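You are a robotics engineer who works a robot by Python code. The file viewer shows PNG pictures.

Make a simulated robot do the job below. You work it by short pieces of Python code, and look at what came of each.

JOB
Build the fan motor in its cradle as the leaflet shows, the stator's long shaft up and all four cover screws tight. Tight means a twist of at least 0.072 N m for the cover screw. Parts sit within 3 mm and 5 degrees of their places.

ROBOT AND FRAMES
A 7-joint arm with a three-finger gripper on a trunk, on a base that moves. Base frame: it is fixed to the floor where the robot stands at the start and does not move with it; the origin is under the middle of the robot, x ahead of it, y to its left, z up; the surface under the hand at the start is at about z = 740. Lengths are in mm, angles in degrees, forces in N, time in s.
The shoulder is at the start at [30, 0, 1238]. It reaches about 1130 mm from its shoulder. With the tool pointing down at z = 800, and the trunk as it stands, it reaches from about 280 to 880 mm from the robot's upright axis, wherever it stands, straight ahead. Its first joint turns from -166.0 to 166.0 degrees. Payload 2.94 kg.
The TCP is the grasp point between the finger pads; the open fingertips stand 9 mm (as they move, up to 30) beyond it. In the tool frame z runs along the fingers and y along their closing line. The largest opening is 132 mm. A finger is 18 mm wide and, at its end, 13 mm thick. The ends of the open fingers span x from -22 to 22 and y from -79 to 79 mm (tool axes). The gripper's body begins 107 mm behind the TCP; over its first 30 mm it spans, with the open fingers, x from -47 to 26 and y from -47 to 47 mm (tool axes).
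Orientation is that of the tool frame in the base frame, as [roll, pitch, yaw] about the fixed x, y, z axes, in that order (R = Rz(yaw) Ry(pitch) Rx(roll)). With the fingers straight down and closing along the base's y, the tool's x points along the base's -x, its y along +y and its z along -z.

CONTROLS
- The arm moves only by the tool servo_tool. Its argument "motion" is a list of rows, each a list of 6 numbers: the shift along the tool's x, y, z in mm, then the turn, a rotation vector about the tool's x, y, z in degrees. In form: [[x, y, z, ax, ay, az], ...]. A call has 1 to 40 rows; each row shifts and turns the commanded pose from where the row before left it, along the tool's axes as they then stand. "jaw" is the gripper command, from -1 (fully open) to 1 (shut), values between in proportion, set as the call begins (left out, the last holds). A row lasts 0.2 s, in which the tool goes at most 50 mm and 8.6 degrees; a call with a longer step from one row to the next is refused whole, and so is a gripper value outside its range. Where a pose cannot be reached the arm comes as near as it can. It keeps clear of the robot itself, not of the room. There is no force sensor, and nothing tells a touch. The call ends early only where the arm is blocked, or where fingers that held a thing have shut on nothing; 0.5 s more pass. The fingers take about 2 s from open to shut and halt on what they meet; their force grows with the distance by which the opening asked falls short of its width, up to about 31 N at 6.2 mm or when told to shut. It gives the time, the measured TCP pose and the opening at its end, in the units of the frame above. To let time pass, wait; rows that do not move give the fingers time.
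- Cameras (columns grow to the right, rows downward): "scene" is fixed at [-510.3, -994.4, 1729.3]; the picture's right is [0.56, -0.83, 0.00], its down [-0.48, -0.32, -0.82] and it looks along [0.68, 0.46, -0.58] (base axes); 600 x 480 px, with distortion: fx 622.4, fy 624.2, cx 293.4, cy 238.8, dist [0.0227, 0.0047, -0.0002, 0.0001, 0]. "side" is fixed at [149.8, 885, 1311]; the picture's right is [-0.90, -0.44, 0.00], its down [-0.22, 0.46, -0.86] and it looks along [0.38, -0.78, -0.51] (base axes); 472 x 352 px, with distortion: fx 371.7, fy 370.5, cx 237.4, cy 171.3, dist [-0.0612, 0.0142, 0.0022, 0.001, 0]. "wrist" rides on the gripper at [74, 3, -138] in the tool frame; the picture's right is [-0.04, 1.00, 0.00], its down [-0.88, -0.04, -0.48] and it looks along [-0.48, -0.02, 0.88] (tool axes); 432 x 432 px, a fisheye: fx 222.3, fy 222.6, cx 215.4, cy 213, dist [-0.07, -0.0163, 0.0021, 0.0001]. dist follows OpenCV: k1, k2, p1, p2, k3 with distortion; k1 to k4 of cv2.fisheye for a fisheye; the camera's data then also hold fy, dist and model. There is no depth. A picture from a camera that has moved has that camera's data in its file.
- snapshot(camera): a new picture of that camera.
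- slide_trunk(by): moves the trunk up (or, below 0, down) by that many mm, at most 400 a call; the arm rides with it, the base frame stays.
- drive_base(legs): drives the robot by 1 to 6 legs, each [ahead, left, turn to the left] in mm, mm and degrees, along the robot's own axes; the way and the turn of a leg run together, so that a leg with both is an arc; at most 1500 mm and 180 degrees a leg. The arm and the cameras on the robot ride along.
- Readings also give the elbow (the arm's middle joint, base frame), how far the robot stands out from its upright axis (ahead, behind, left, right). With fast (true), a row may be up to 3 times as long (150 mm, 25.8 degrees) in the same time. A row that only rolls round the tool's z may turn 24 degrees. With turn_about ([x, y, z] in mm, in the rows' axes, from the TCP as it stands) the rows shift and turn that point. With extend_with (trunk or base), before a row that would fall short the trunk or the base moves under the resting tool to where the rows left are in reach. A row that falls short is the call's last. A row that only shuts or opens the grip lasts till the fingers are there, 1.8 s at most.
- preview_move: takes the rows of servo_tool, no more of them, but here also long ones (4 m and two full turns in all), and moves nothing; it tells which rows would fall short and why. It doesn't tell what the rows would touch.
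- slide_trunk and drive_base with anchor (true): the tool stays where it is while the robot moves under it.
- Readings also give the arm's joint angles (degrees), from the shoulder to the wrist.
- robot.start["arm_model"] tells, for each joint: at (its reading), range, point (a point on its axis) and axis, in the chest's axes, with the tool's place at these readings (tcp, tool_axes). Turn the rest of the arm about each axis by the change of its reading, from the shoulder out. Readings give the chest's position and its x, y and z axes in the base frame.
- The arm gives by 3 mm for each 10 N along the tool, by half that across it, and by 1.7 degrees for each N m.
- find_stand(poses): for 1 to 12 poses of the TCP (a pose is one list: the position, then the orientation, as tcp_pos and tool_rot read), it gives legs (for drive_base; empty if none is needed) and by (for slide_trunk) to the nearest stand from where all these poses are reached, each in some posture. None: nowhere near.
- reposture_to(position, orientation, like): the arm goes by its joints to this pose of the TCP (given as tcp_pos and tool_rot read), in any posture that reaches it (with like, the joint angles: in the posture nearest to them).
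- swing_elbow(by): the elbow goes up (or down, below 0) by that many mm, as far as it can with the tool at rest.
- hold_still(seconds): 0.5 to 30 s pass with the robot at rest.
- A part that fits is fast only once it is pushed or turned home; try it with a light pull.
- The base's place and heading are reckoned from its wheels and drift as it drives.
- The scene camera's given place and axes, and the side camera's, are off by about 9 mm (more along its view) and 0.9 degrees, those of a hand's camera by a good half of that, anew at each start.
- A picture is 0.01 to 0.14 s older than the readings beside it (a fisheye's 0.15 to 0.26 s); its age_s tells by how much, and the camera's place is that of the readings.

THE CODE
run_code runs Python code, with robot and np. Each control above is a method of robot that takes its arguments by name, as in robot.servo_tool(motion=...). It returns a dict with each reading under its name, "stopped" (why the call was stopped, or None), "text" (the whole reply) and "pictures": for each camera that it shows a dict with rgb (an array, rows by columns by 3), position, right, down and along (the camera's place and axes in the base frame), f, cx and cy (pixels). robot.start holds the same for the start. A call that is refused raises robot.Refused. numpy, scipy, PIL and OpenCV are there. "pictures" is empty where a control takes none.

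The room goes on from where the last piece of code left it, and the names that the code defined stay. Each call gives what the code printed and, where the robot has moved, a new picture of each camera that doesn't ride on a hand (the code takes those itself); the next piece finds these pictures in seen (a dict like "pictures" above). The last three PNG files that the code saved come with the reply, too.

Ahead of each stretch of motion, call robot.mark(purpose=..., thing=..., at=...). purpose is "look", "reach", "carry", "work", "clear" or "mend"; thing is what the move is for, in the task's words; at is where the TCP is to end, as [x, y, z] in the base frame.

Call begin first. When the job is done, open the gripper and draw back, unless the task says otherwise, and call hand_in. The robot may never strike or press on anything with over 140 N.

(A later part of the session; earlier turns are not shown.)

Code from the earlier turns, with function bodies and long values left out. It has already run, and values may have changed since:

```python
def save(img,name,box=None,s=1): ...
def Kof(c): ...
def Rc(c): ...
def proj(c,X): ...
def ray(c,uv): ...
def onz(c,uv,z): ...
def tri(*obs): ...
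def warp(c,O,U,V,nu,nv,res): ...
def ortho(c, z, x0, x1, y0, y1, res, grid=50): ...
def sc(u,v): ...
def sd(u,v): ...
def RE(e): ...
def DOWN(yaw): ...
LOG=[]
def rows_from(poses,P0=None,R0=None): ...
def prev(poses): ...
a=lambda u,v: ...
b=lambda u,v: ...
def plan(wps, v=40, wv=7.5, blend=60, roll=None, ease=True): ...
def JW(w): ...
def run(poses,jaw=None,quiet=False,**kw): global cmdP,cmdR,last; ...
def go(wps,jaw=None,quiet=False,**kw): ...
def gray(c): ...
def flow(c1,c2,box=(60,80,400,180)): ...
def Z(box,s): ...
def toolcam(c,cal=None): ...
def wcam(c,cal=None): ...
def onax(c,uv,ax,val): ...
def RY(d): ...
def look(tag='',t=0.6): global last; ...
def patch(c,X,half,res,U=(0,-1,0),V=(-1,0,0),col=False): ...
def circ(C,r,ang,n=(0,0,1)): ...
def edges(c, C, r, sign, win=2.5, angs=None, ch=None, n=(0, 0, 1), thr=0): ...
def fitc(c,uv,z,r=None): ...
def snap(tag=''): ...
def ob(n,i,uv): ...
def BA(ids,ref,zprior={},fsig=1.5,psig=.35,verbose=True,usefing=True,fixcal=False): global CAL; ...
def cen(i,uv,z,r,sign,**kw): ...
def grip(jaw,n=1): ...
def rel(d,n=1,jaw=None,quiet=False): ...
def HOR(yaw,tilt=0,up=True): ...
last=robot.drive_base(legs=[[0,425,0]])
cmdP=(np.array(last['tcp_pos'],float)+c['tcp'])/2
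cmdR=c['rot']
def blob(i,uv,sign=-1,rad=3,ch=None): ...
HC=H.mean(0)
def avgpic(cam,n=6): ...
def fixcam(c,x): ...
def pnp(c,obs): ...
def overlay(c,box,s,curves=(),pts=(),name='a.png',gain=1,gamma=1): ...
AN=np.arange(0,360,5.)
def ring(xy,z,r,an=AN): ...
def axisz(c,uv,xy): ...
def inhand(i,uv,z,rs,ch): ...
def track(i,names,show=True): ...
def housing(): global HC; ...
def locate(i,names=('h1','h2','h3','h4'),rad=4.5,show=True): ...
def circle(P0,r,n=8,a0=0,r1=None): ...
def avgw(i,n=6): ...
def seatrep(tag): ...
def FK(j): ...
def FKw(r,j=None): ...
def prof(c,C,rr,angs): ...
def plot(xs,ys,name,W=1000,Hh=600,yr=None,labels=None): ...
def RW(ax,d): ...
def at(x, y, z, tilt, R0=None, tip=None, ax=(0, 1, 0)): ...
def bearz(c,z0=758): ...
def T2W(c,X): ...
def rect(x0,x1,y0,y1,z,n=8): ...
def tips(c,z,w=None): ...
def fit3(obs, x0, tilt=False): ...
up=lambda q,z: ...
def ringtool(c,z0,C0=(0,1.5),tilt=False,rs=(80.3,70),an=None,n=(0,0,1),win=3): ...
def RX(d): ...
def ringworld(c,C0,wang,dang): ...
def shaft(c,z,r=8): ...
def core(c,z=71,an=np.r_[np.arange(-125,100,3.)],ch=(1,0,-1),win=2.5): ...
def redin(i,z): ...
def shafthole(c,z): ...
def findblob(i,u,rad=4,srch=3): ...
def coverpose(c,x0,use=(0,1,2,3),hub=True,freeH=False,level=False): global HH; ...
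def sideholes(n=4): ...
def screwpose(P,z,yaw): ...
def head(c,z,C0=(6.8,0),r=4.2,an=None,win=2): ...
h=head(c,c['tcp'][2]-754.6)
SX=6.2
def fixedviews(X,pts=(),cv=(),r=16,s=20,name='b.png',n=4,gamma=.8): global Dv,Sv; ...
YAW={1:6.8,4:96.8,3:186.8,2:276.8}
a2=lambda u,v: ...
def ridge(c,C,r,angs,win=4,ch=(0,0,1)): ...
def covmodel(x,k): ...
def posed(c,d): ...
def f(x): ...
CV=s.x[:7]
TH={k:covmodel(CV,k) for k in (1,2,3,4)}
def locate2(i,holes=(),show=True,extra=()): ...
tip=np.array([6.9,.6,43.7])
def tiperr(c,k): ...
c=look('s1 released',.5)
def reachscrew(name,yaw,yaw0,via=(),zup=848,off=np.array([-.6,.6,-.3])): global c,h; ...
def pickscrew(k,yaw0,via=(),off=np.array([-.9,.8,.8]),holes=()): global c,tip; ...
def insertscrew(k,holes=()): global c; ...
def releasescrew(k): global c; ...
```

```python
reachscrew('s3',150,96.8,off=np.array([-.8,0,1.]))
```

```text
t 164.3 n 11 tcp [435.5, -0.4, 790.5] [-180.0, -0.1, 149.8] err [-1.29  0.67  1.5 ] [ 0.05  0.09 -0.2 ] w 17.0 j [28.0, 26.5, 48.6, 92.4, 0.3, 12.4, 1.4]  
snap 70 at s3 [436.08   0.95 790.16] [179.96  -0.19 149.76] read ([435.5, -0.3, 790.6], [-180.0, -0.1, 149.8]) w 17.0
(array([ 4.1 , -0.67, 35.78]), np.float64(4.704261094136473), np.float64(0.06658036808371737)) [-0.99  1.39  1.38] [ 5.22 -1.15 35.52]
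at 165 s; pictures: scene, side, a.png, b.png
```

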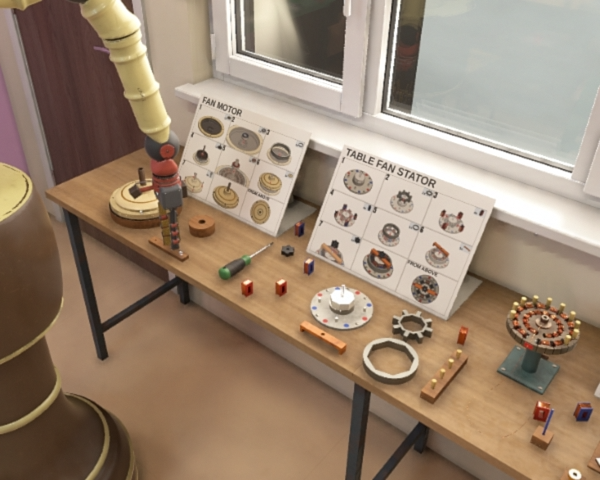

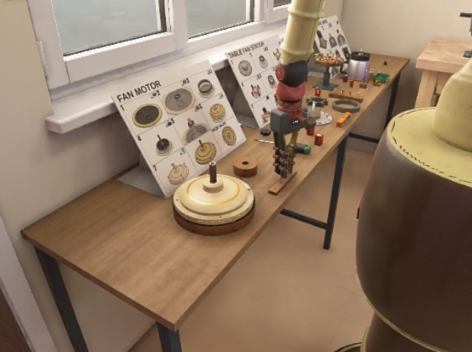

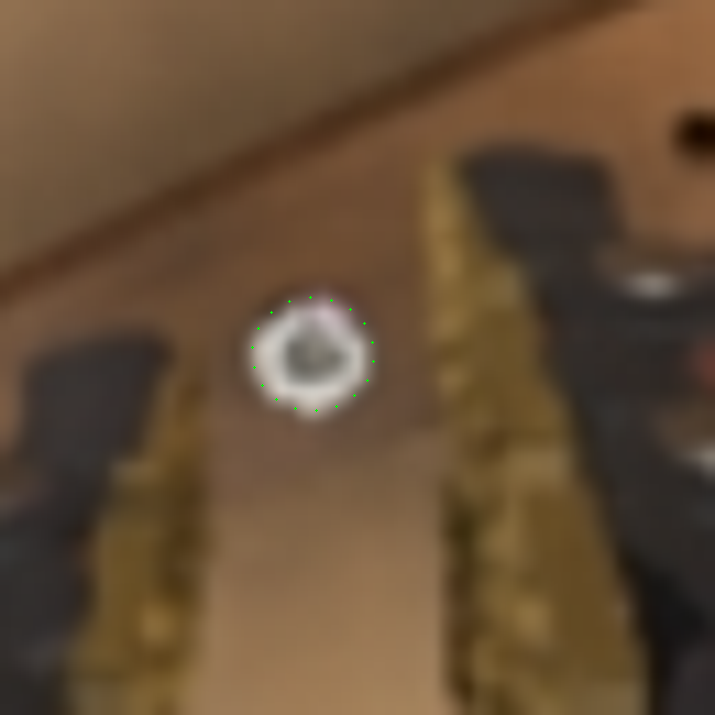

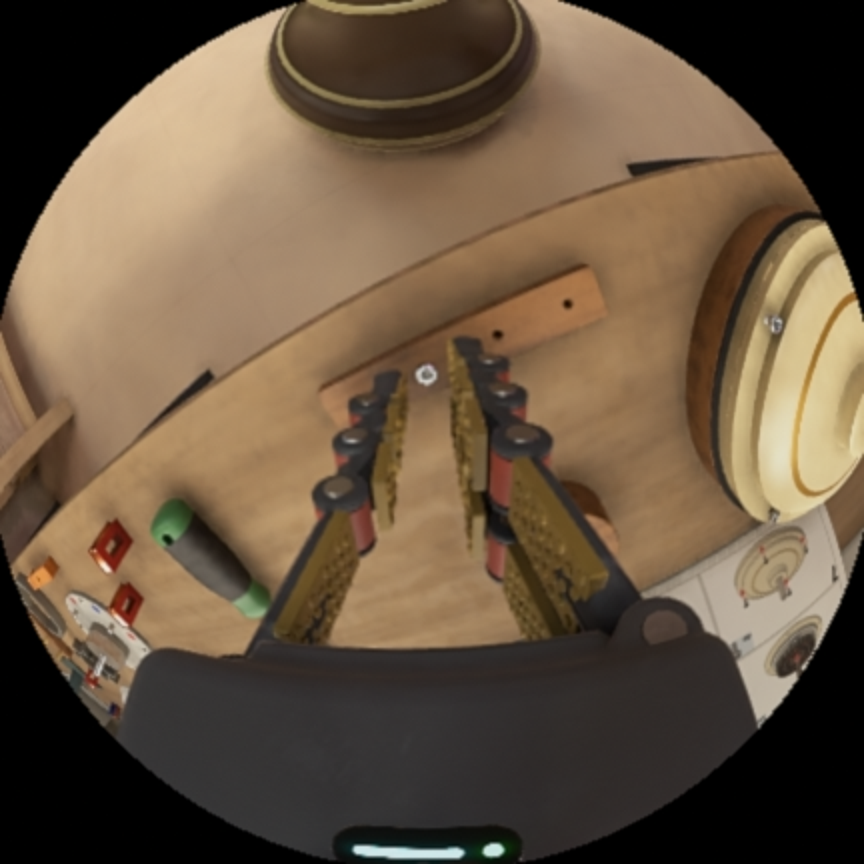

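```python
overlay(wcam(c),(335,100,432,270),6,[ring(HC,775.1,100,AN),ring(CV,781.2,100,AN)],name='c.png')
pickscrew(3,150,via=[([625,150,865],DOWN(175))],off=np.array([-.9,1.8,1.4]))
```

```text
t 165.7 n 2 tcp [437.9, -2.9, 784.0] [-180.0, -0.1, 149.8] err [-0.36 -0.2   2.18] [ 0.05  0.09 -0.2 ] w 17.0 j [28.3, 27.6, 48.6, 91.4, 0.3, 12.3, 1.3]  
t 166.6 n 1 tcp [438.2, -2.6, 784.2] [-180.0, -0.2, 150.3] err [-0.06  0.1   2.38] [0.1  0.17 0.3 ] w 8.6 j [28.3, 27.7, 48.6, 91.4, 0.5, 12.4, 0.6]  
snap 71 gripped [437.64  -2.98 781.47] [179.93  -0.25 150.15] read ([438.2, -2.6, 784.2], [-180.0, -0.2, 150.3]) w 8.6
zh 28.41719080756593 28.234381615131838
t 170.7 n 15 tcp [627.8, 269.8, 834.3] [-179.9, -0.1, -173.2] err [-0.7   0.85  2.01] [-0.11  0.09  0.  ] w 8.6 j [-5.3, 35.2, 38.0, 77.5, 0.0, 29.2, -1.9]  
snap 72 over hole [627.87 271.6  833.26] [ 179.91   -0.11 -173.34] read ([627.7, 269.8, 834.2], [-179.9, -0.1, -173.2]) w 8.6
loc 72 [627.58 270.55 833.87] corr [-0.2  -0.15  0.14 -0.    0.02  0.  ] -cmd [-0.92  1.6   1.58] n 116 res 0.06
[ 6.54  0.6  52.71]
at 171 s; pictures: scene, side, c.png, a.png, b.png
```

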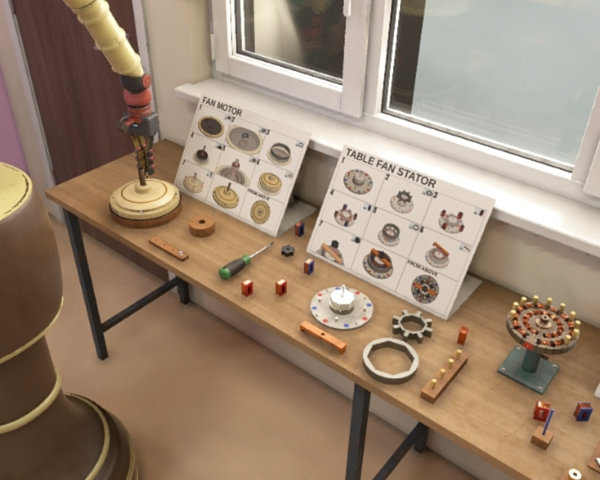

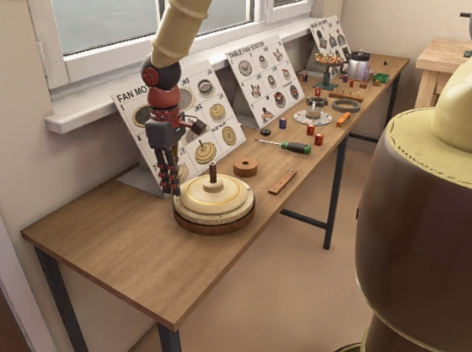

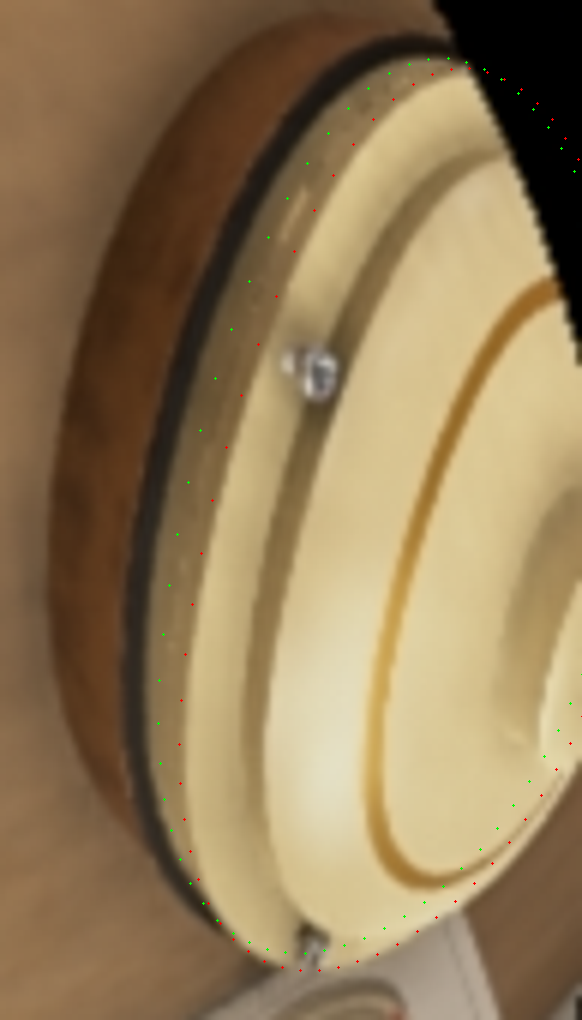

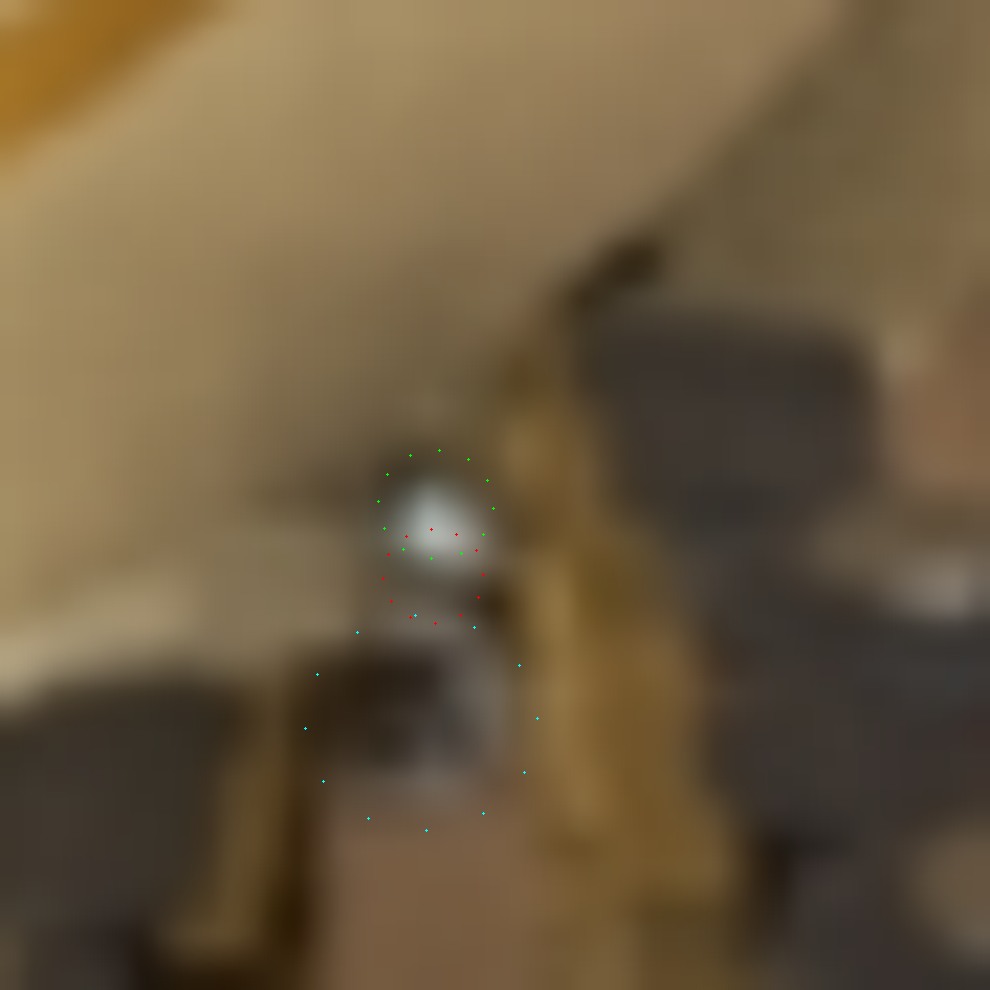

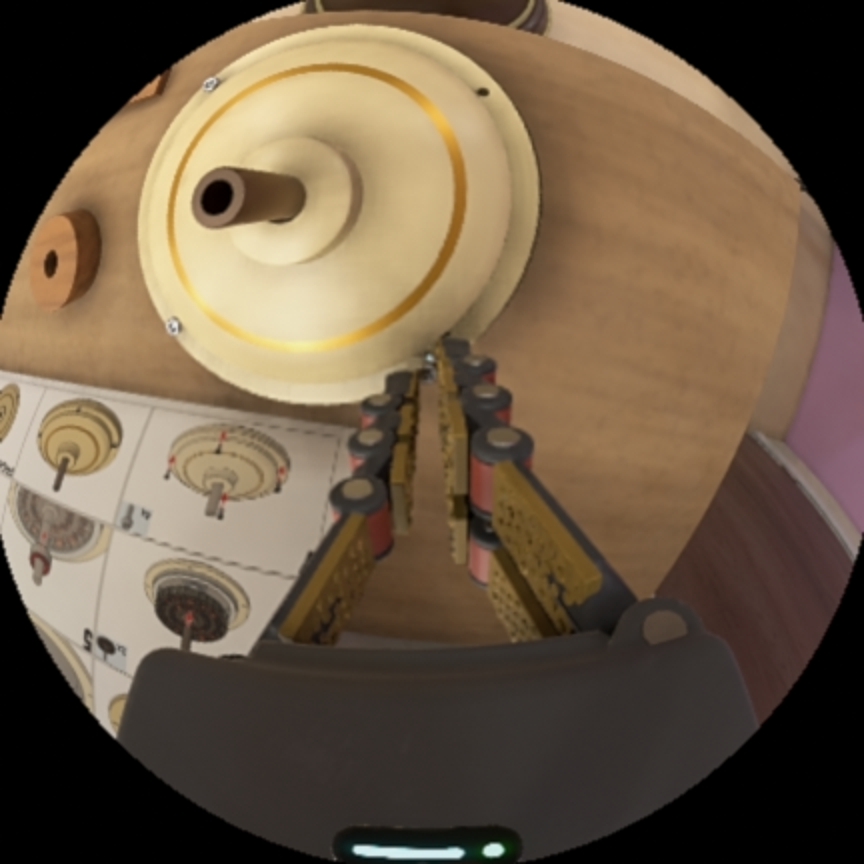

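```python
tip[:2]=[7.6,.5]; insertscrew(3)
```

```text
t 172.3 n 2 tcp [628.0, 271.2, 826.4] [-179.9, -0.1, -173.2] err [-1.52  2.02  0.8 ] [-0.11  0.09  0.  ] w 8.6 j [-5.4, 36.0, 38.0, 76.9, -0.1, 28.8, -1.7]  
snap 73 at hole [629.59 272.   827.32] [ 179.97   -0.06 -173.31] read ([628.1, 271.1, 826.3], [-179.9, -0.1, -173.2]) w 8.6
loc 73 [628.32 271.56 827.01] corr [-0.53  0.01  0.2  -0.    0.02 -0.  ] -cmd [-1.21  2.38  1.41] n 116 res 0.08
[ 0.25 -0.73 -2.33]
t 173.8 n 3 tcp [627.7, 269.8, 820.8] [180.0, 0.0, -173.3] err [-2.04  1.28  1.21] [ 0.   0.  -0.1] w 8.6 j [-5.3, 36.5, 38.2, 76.6, 0.0, 28.3, -1.9]  
snap 74 in hole [628.14 271.64 821.15] [ 179.9    -0.04 -173.33] read ([627.6, 269.8, 820.8], [180.0, -0.1, -173.3]) w 8.6
loc 74 [628.25 270.62 820.99] corr [ 0.38 -0.1   0.02 -0.    0.01  0.  ] -cmd [-1.5   2.09  1.4 ] n 117 res 0.06
[0.29 0.15 3.69]
at 174 s; pictures: scene, side, a.png
```

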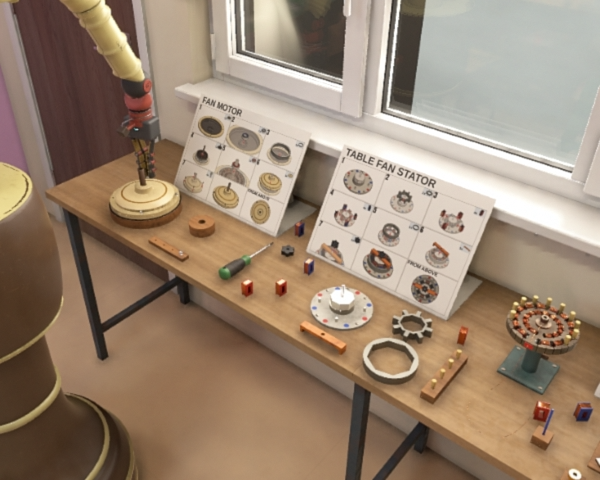

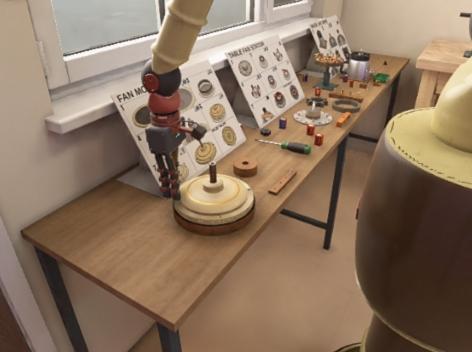

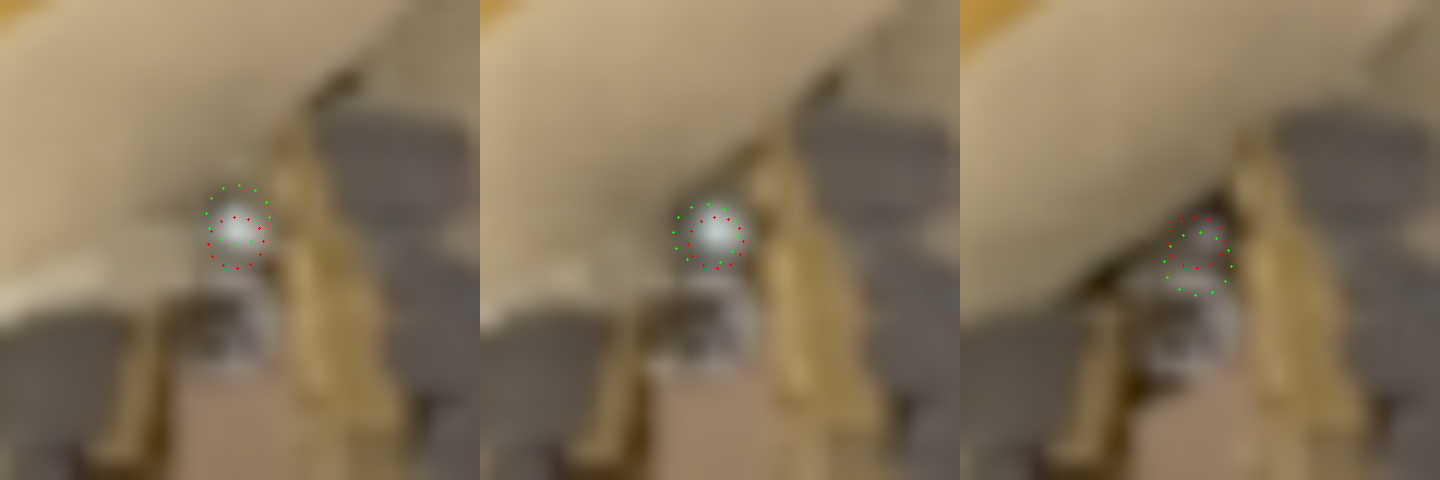

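```python
releasescrew(3)
```

```text
t 175.4 n 3 tcp [628.1, 269.4, 821.2] [-179.9, -0.1, -173.3] err [-1.64  0.88  1.21] [-0.11  0.09 -0.1 ] w 13.6 j [-5.2, 36.6, 38.1, 76.5, -0.1, 28.6, -1.8]  
snap 75 released [628.86 271.01 820.44] [ 179.99   -0.12 -173.34] read ([628.1, 269.4, 821.2], [-179.9, -0.1, -173.3]) w 13.6
loc 75 [628.74 270.19 821.41] corr [ 0.26 -0.02  0.59 -0.01  0.02  0.  ] -cmd [-1.01  1.66  1.42] n 117 res 0.06
at 176 s; pictures: scene, side, c.png
```

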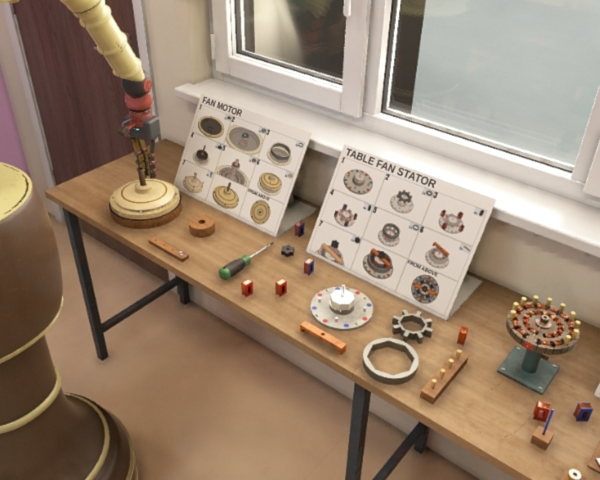

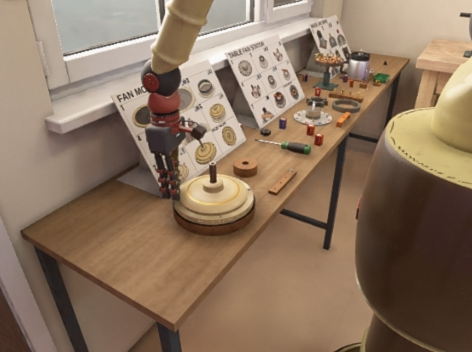

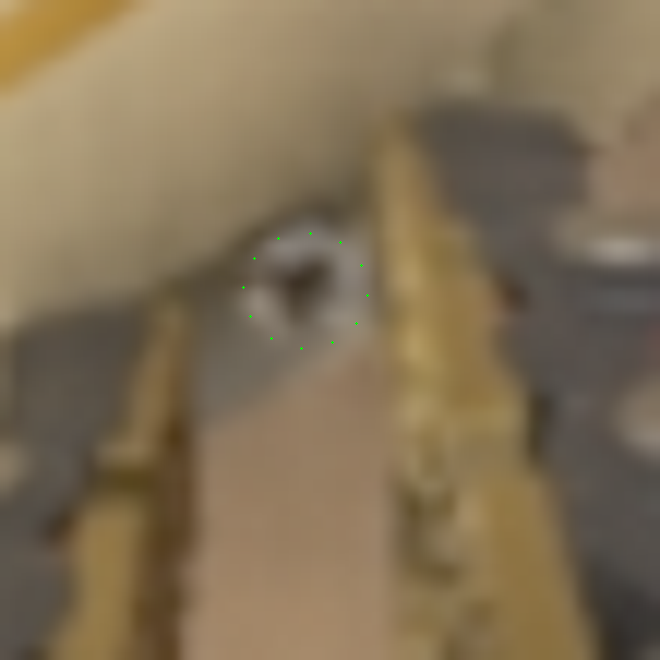

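```python
reachscrew('s4',240,186.8,via=[([625,150,860],DOWN(203))],off=np.array([-.6,.6,1.2]))
```

```text
t 179.8 n 14 tcp [430.3, -26.7, 788.3] [179.9, 0.0, -119.9] err [-0.27  0.6  -0.5 ] [0.05 0.09 0.1 ] w 17.4 j [31.3, 27.3, 48.1, 91.3, 0.3, 13.1, -92.0]  
snap 76 at s4 [429.33 -25.75 787.99] [ 179.93    0.15 -119.92] read ([430.4, -26.7, 788.3], [-180.0, 0.0, -119.8]) w 17.4
(array([ 4.98,  0.32, 33.55]), np.float64(4.163250732929534), np.float64(0.2897306550837113)) [-0.7   1.07 -0.65] [ 6.64 -0.36 33.23]
at 180 s; pictures: scene, side, a.png, b.png
```

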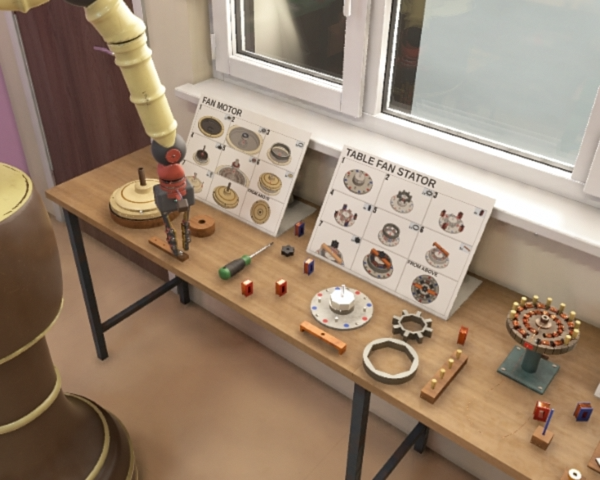

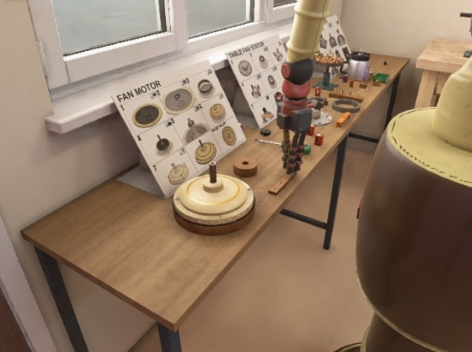

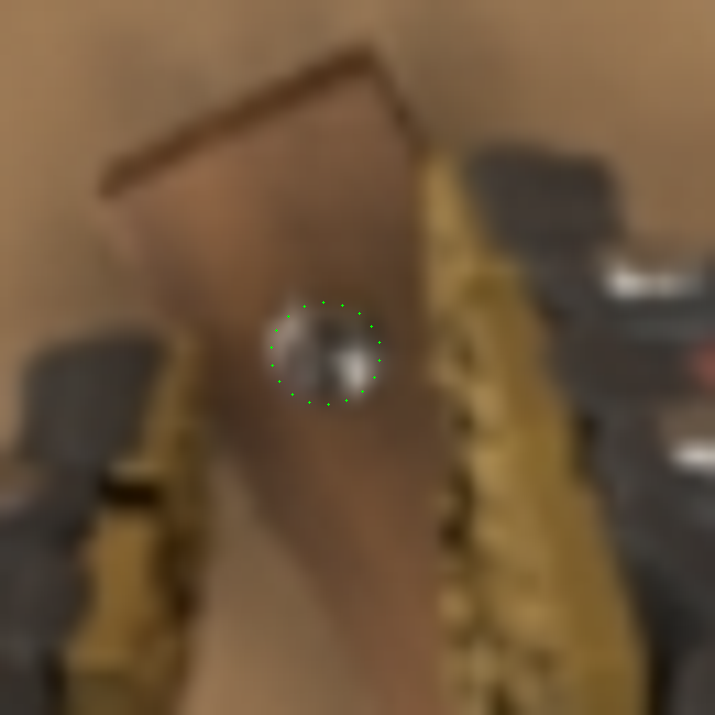

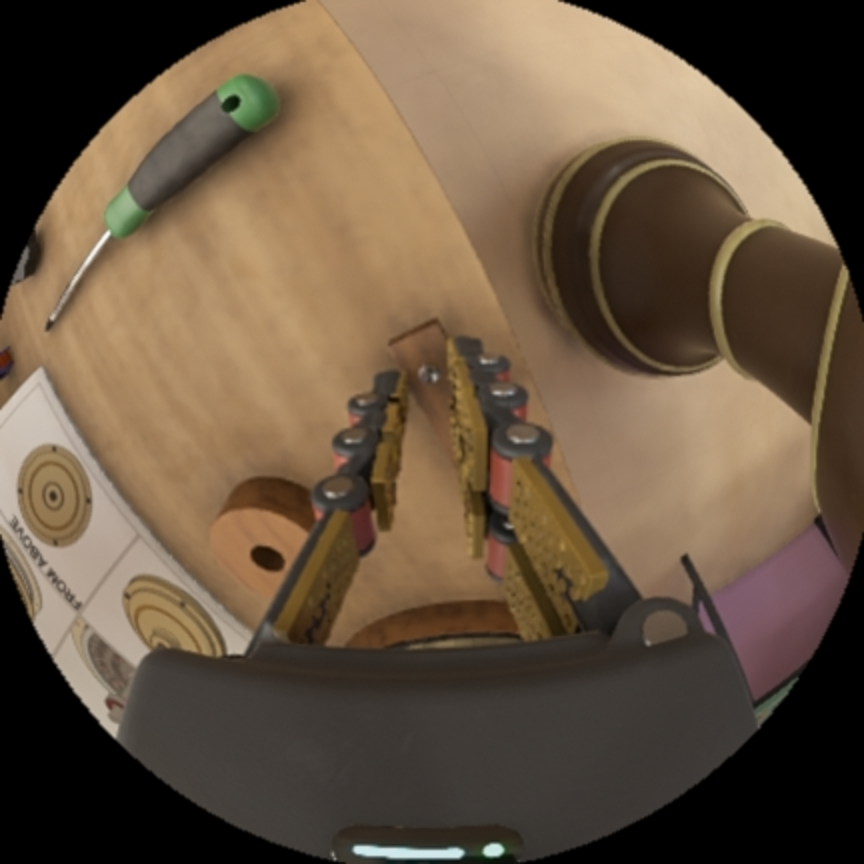

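```python
SX=6.0
pickscrew(2,240,off=np.array([-1.2,1.6,1.4]))
```

```text
t 181.2 n 2 tcp [429.7, -26.1, 783.5] [-180.0, 0.0, -119.8] err [-1.1   0.16 -0.35] [-0.  -0.   0.2] w 17.4 j [31.2, 27.9, 48.3, 90.9, 0.4, 12.7, -92.1]  
t 182.4 n 1 tcp [429.9, -26.0, 784.0] [179.9, 0.0, -119.8] err [-0.9   0.26  0.15] [0.05 0.09 0.2 ] w 8.5 j [31.2, 27.9, 48.2, 90.9, 0.4, 12.8, -92.1]  
snap 77 gripped [430.92 -26.13 784.58] [ 179.76    0.14 -119.86] read ([429.9, -26.0, 784.0], [179.9, 0.0, -119.8]) w 8.5
zh 29.143920778177062 29.6878415563541
t 186.2 n 14 tcp [492.4, 290.1, 833.0] [-179.9, 0.1, -83.2] err [-1.07  0.52 -0.02] [ 0.11 -0.09 -0.  ] w 8.5 j [-9.1, 21.7, 46.8, 95.2, 0.7, 15.9, -88.8]  
snap 78 over hole [490.66 290.89 832.94] [-179.95    0.19  -83.19] read ([492.5, 290.2, 833.4], [-180.0, 0.1, -83.2]) w 8.5
loc 78 [491.65 290.47 832.71] corr [ 0.07 -0.07 -0.46 -0.    0.01  0.  ] -cmd [-1.82  0.89 -0.31] n 112 res 0.05
[ 6.24 -0.17 51.52]
at 187 s; pictures: scene, side, a.png, b.png
```

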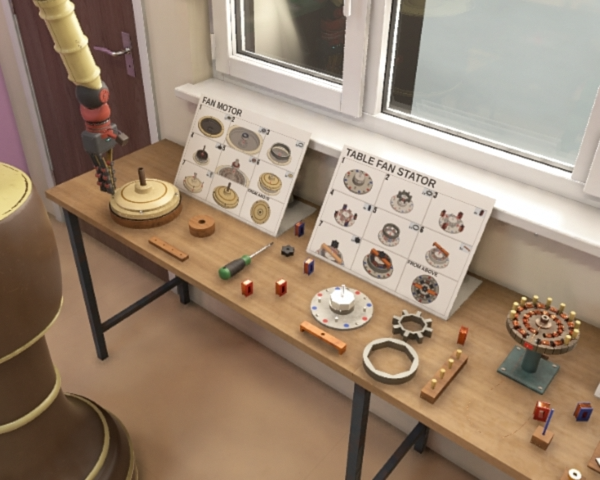

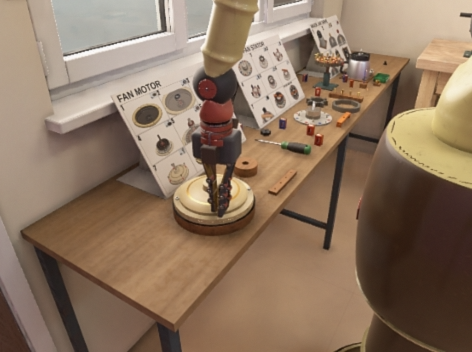

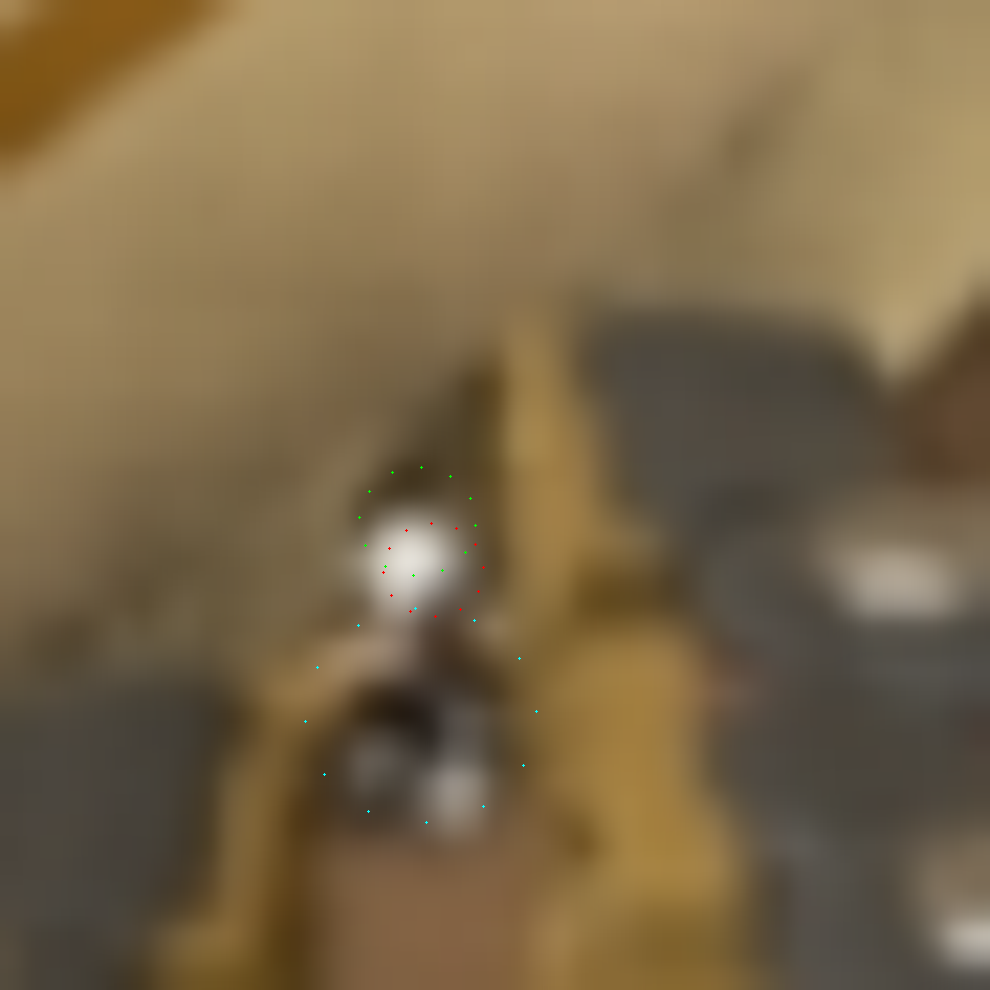

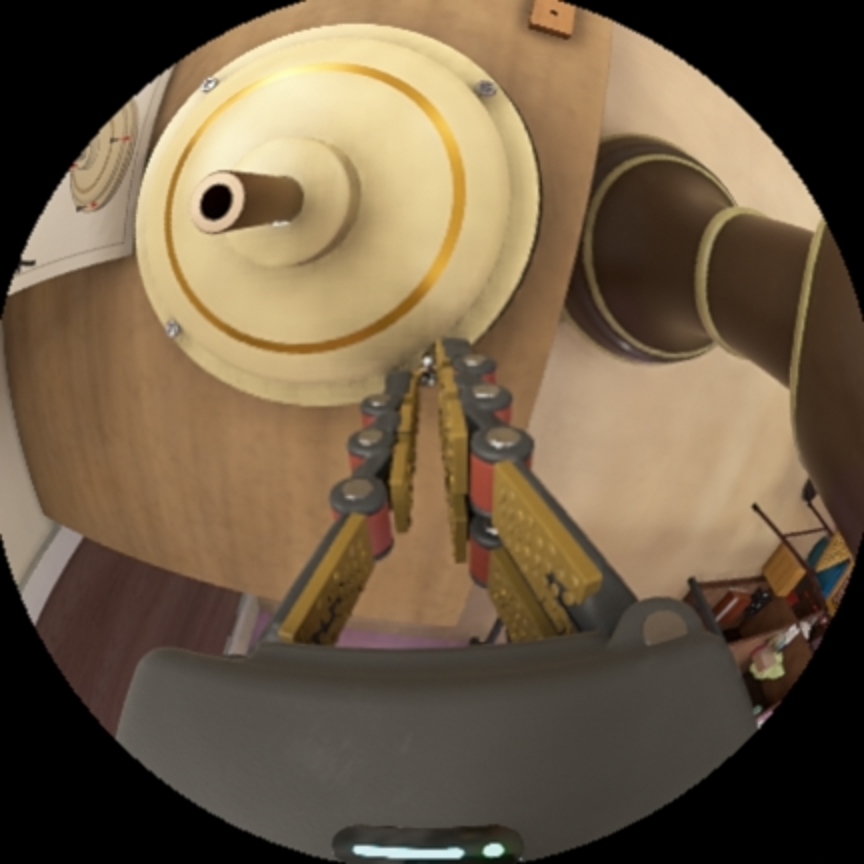

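```python
tip[:2]=[6.0,-.3]; insertscrew(2)
```

```text
t 187.8 n 2 tcp [491.6, 290.3, 828.3] [-180.0, 0.1, -83.2] err [-1.77  0.94  0.06] [ 0.1   0.01 -0.  ] w 8.5 j [-9.1, 22.2, 47.0, 94.9, 0.6, 15.6, -88.7]  
snap 79 at hole [490.8  290.36 828.12] [179.93   0.1  -83.26] read ([491.8, 290.3, 828.0], [-180.0, 0.1, -83.2]) w 8.5
loc 79 [491.94 290.11 828.26] corr [ 0.64 -0.22  0.2  -0.01 -0.    0.  ] -cmd [-1.44  0.75  0.02] n 112 res 0.04
[-0.31  0.22 -2.83]
t 189.4 n 3 tcp [492.6, 290.2, 822.4] [-180.0, 0.1, -83.2] err [-0.5   0.65  1.42] [ 0.1   0.01 -0.  ] w 8.5 j [-9.0, 23.0, 47.2, 94.3, 0.7, 15.2, -88.9]  
snap 80 in hole [492.45 290.41 820.7 ] [179.92   0.08 -83.32] read ([492.7, 290.1, 822.3], [-180.0, 0.1, -83.2]) w 8.5
loc 80 [492.03 290.18 821.95] corr [-0.55 -0.08  0.45 -0.01  0.   -0.01] -cmd [-1.07  0.62  0.97] n 111 res 0.04
[-0.38  0.17  3.47]
at 190 s; pictures: scene, side, a.png
```

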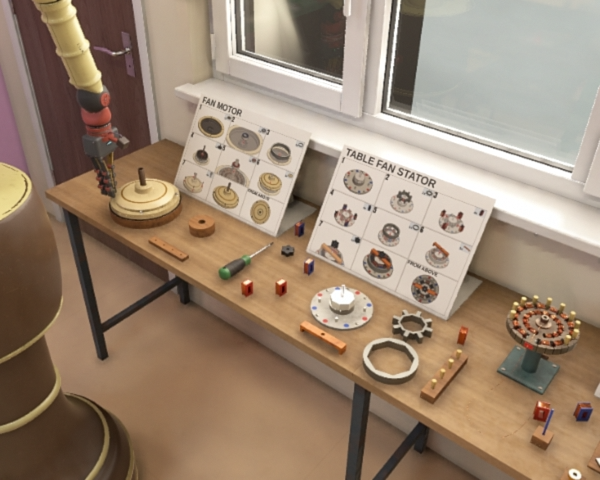

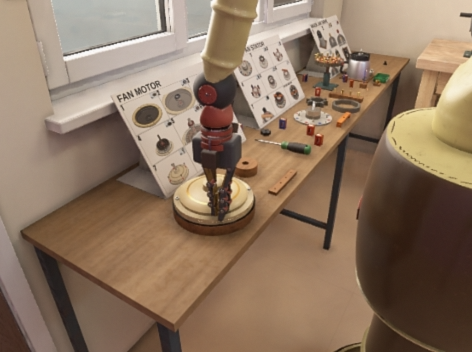

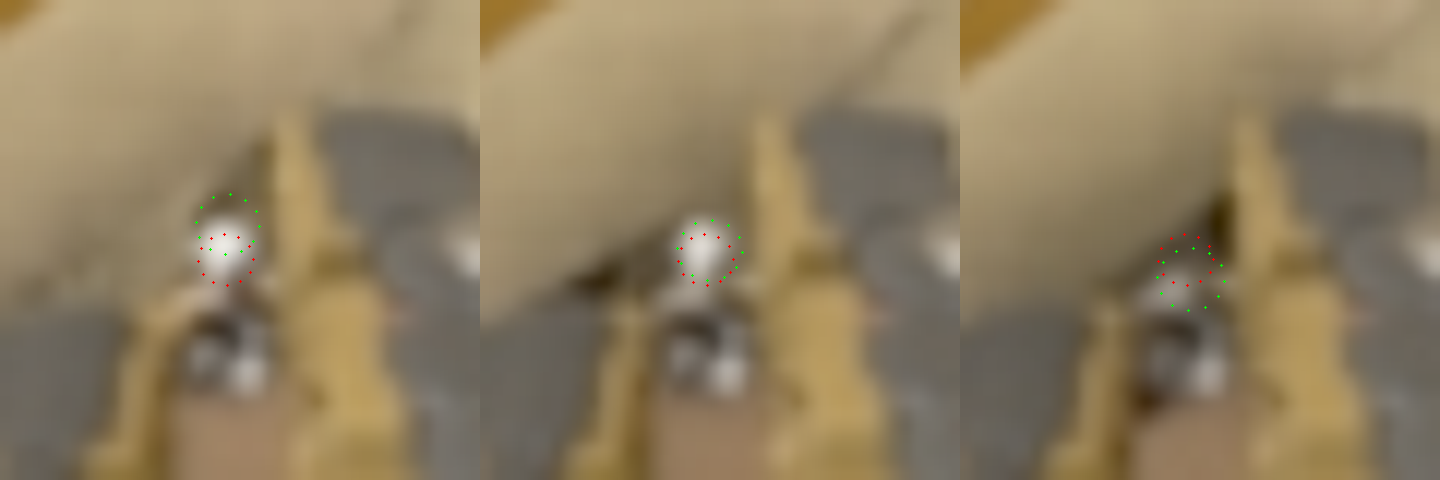

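```python
import inspect
print(cmdP, cmdR.as_euler('xyz',degrees=True))
print(last['text'])
```

```text
[493.1  289.55 820.98] [-180.     0.   -83.2]
t: 189.9
tcp_pos: [492.7, 290.1, 822.3]
tool_rot: [-180.0, 0.1, -83.2]
gripper_width: 8.5
joint angles: [-9.0, 23.0, 47.2, 94.3, 0.8, 15.2, -89.0]
elbow: [337.0, 264.1, 1480.9]
trunk travel left (down, up): [-302.0, 238.0]
robot x, y, heading: [1.7, 219.1, -0.5]
stands out: [545.0, 270.0, 276.0, 270.0]
chest position: [6.5, 221.2, 1237.4]
chest axes: [[1.0, -0.0066, -0.0043], [0.0066, 1.0, -0.0018], [0.0043, 0.0018, 1.0]]
at 190 s; pictures: none, as the robot has not moved
```

```python
releasescrew(2)
save(LOG[76]['rgb'],'a.png',s=2.5)
print({k:v for k,v in robot.start['arm_model'].items()})
```

```text
t 190.8 n 3 tcp [492.7, 290.6, 822.8] [179.9, 0.0, -83.2] err [-0.4   1.05  1.42] [-0.01  0.1  -0.  ] w 13.6 j [-9.1, 23.0, 47.1, 94.3, 0.6, 15.4, -88.6]  
snap 81 released [492.13 290.54 821.96] [179.88   0.05 -83.29] read ([492.7, 290.6, 822.8], [179.9, 0.0, -83.2]) w 13.6
loc 81 [492.   290.59 822.48] corr [-0.42  0.03  0.1  -0.01  0.   -0.  ] -cmd [-1.1   1.04  1.1 ] n 112 res 0.04
{'at': [50.11, 10.33, 30.11, 101.12, 0.07, 38.33, -50.16], 'range': [[-164.0, 164.0], [-84.0, 118.0], [-26.0, 95.0], [2.0, 147.0], [-164.0, 164.0], [-115.0, 115.0], [-172.0, 172.0]], 'point': [[26.9, 2.1, -176.9], [26.4, 2.4, 1.1], [51.4, -27.9, 221.3], [164.3, -163.2, 365.1], [238.1, -251.3, 287.8], [350.6, -385.6, 68.6], [351.0, -385.9, -1.4]], 'axis': [[0.0029, -0.002, -1.0], [0.7673, 0.6413, 0.001], [0.7673, 0.6413, 0.001], [0.7673, 0.6413, 0.001], [0.401, -0.4786, -0.7811], [0.7679, 0.6406, 0.0017], [0.0048, -0.003, -1.0]], 'slides': [False, False, False, False, False, False, False], 'tcp': [351.9, -386.5, -199.4], 'tool_axes': [[-1.0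, 0.0, -0.0048], [0.0, 1.0, -0.003], [0.0048, -0.003, -1.0]]}
at 191 s; pictures: scene, side, c.png, a.png
```

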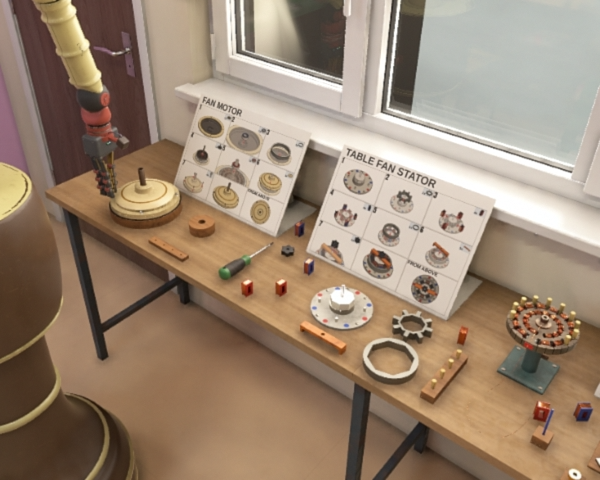

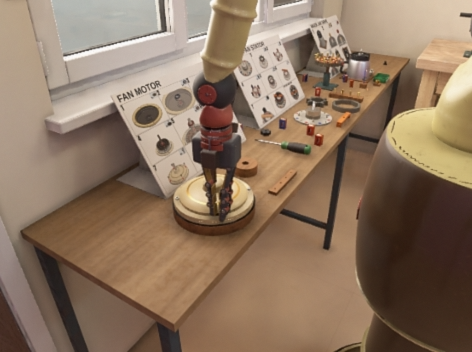

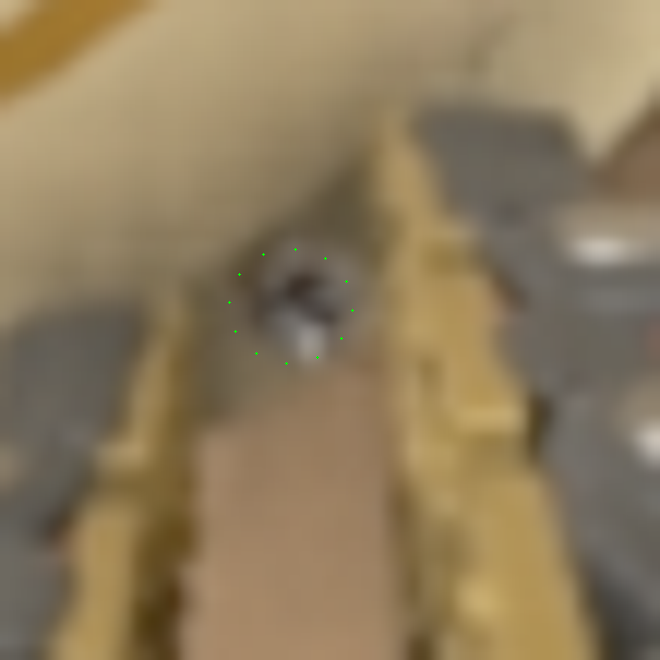

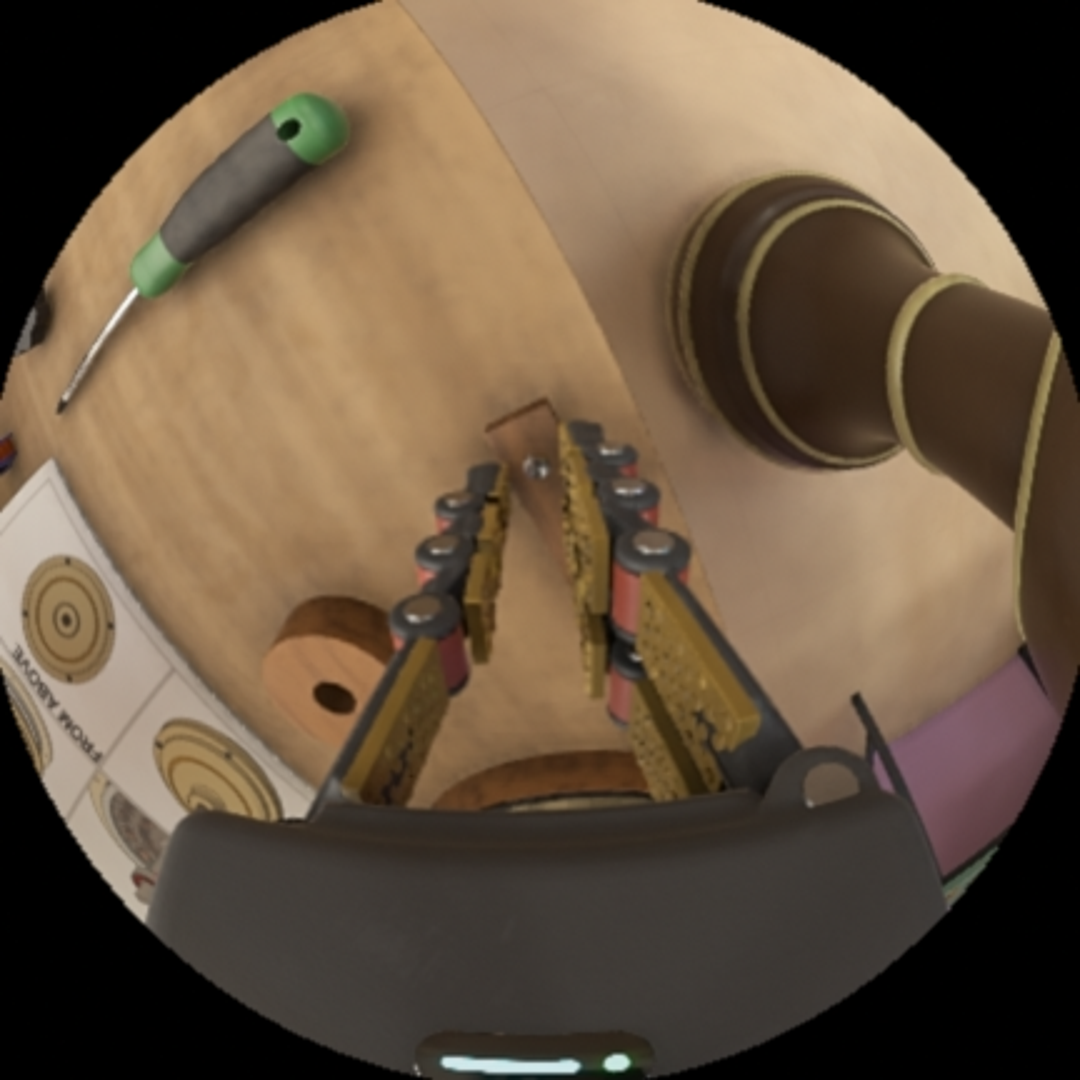

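```python
X0=np.array([480,-185,753.])
for c_ in LOG:
    w=wcam(c_); u=proj(w,np.array([[410,-177,754.],[613,-196.8,745]]))
    d=X0-w['position']
    if np.all(np.linalg.norm(u-[215,213],axis=1)<225) and d@w['along']>0: print(c_['id'],c_['tag'],c_['sess'],w['position'].round(),np.linalg.norm(d).round(),u.round().ravel())
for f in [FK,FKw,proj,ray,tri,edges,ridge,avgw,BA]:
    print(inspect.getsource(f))
```

```text
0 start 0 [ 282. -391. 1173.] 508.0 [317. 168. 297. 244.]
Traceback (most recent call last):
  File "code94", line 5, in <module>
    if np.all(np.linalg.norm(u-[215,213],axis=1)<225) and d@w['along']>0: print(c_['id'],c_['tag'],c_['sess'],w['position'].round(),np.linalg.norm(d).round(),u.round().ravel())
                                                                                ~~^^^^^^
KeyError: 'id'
at 191 s; pictures: none, as the robot has not moved
```

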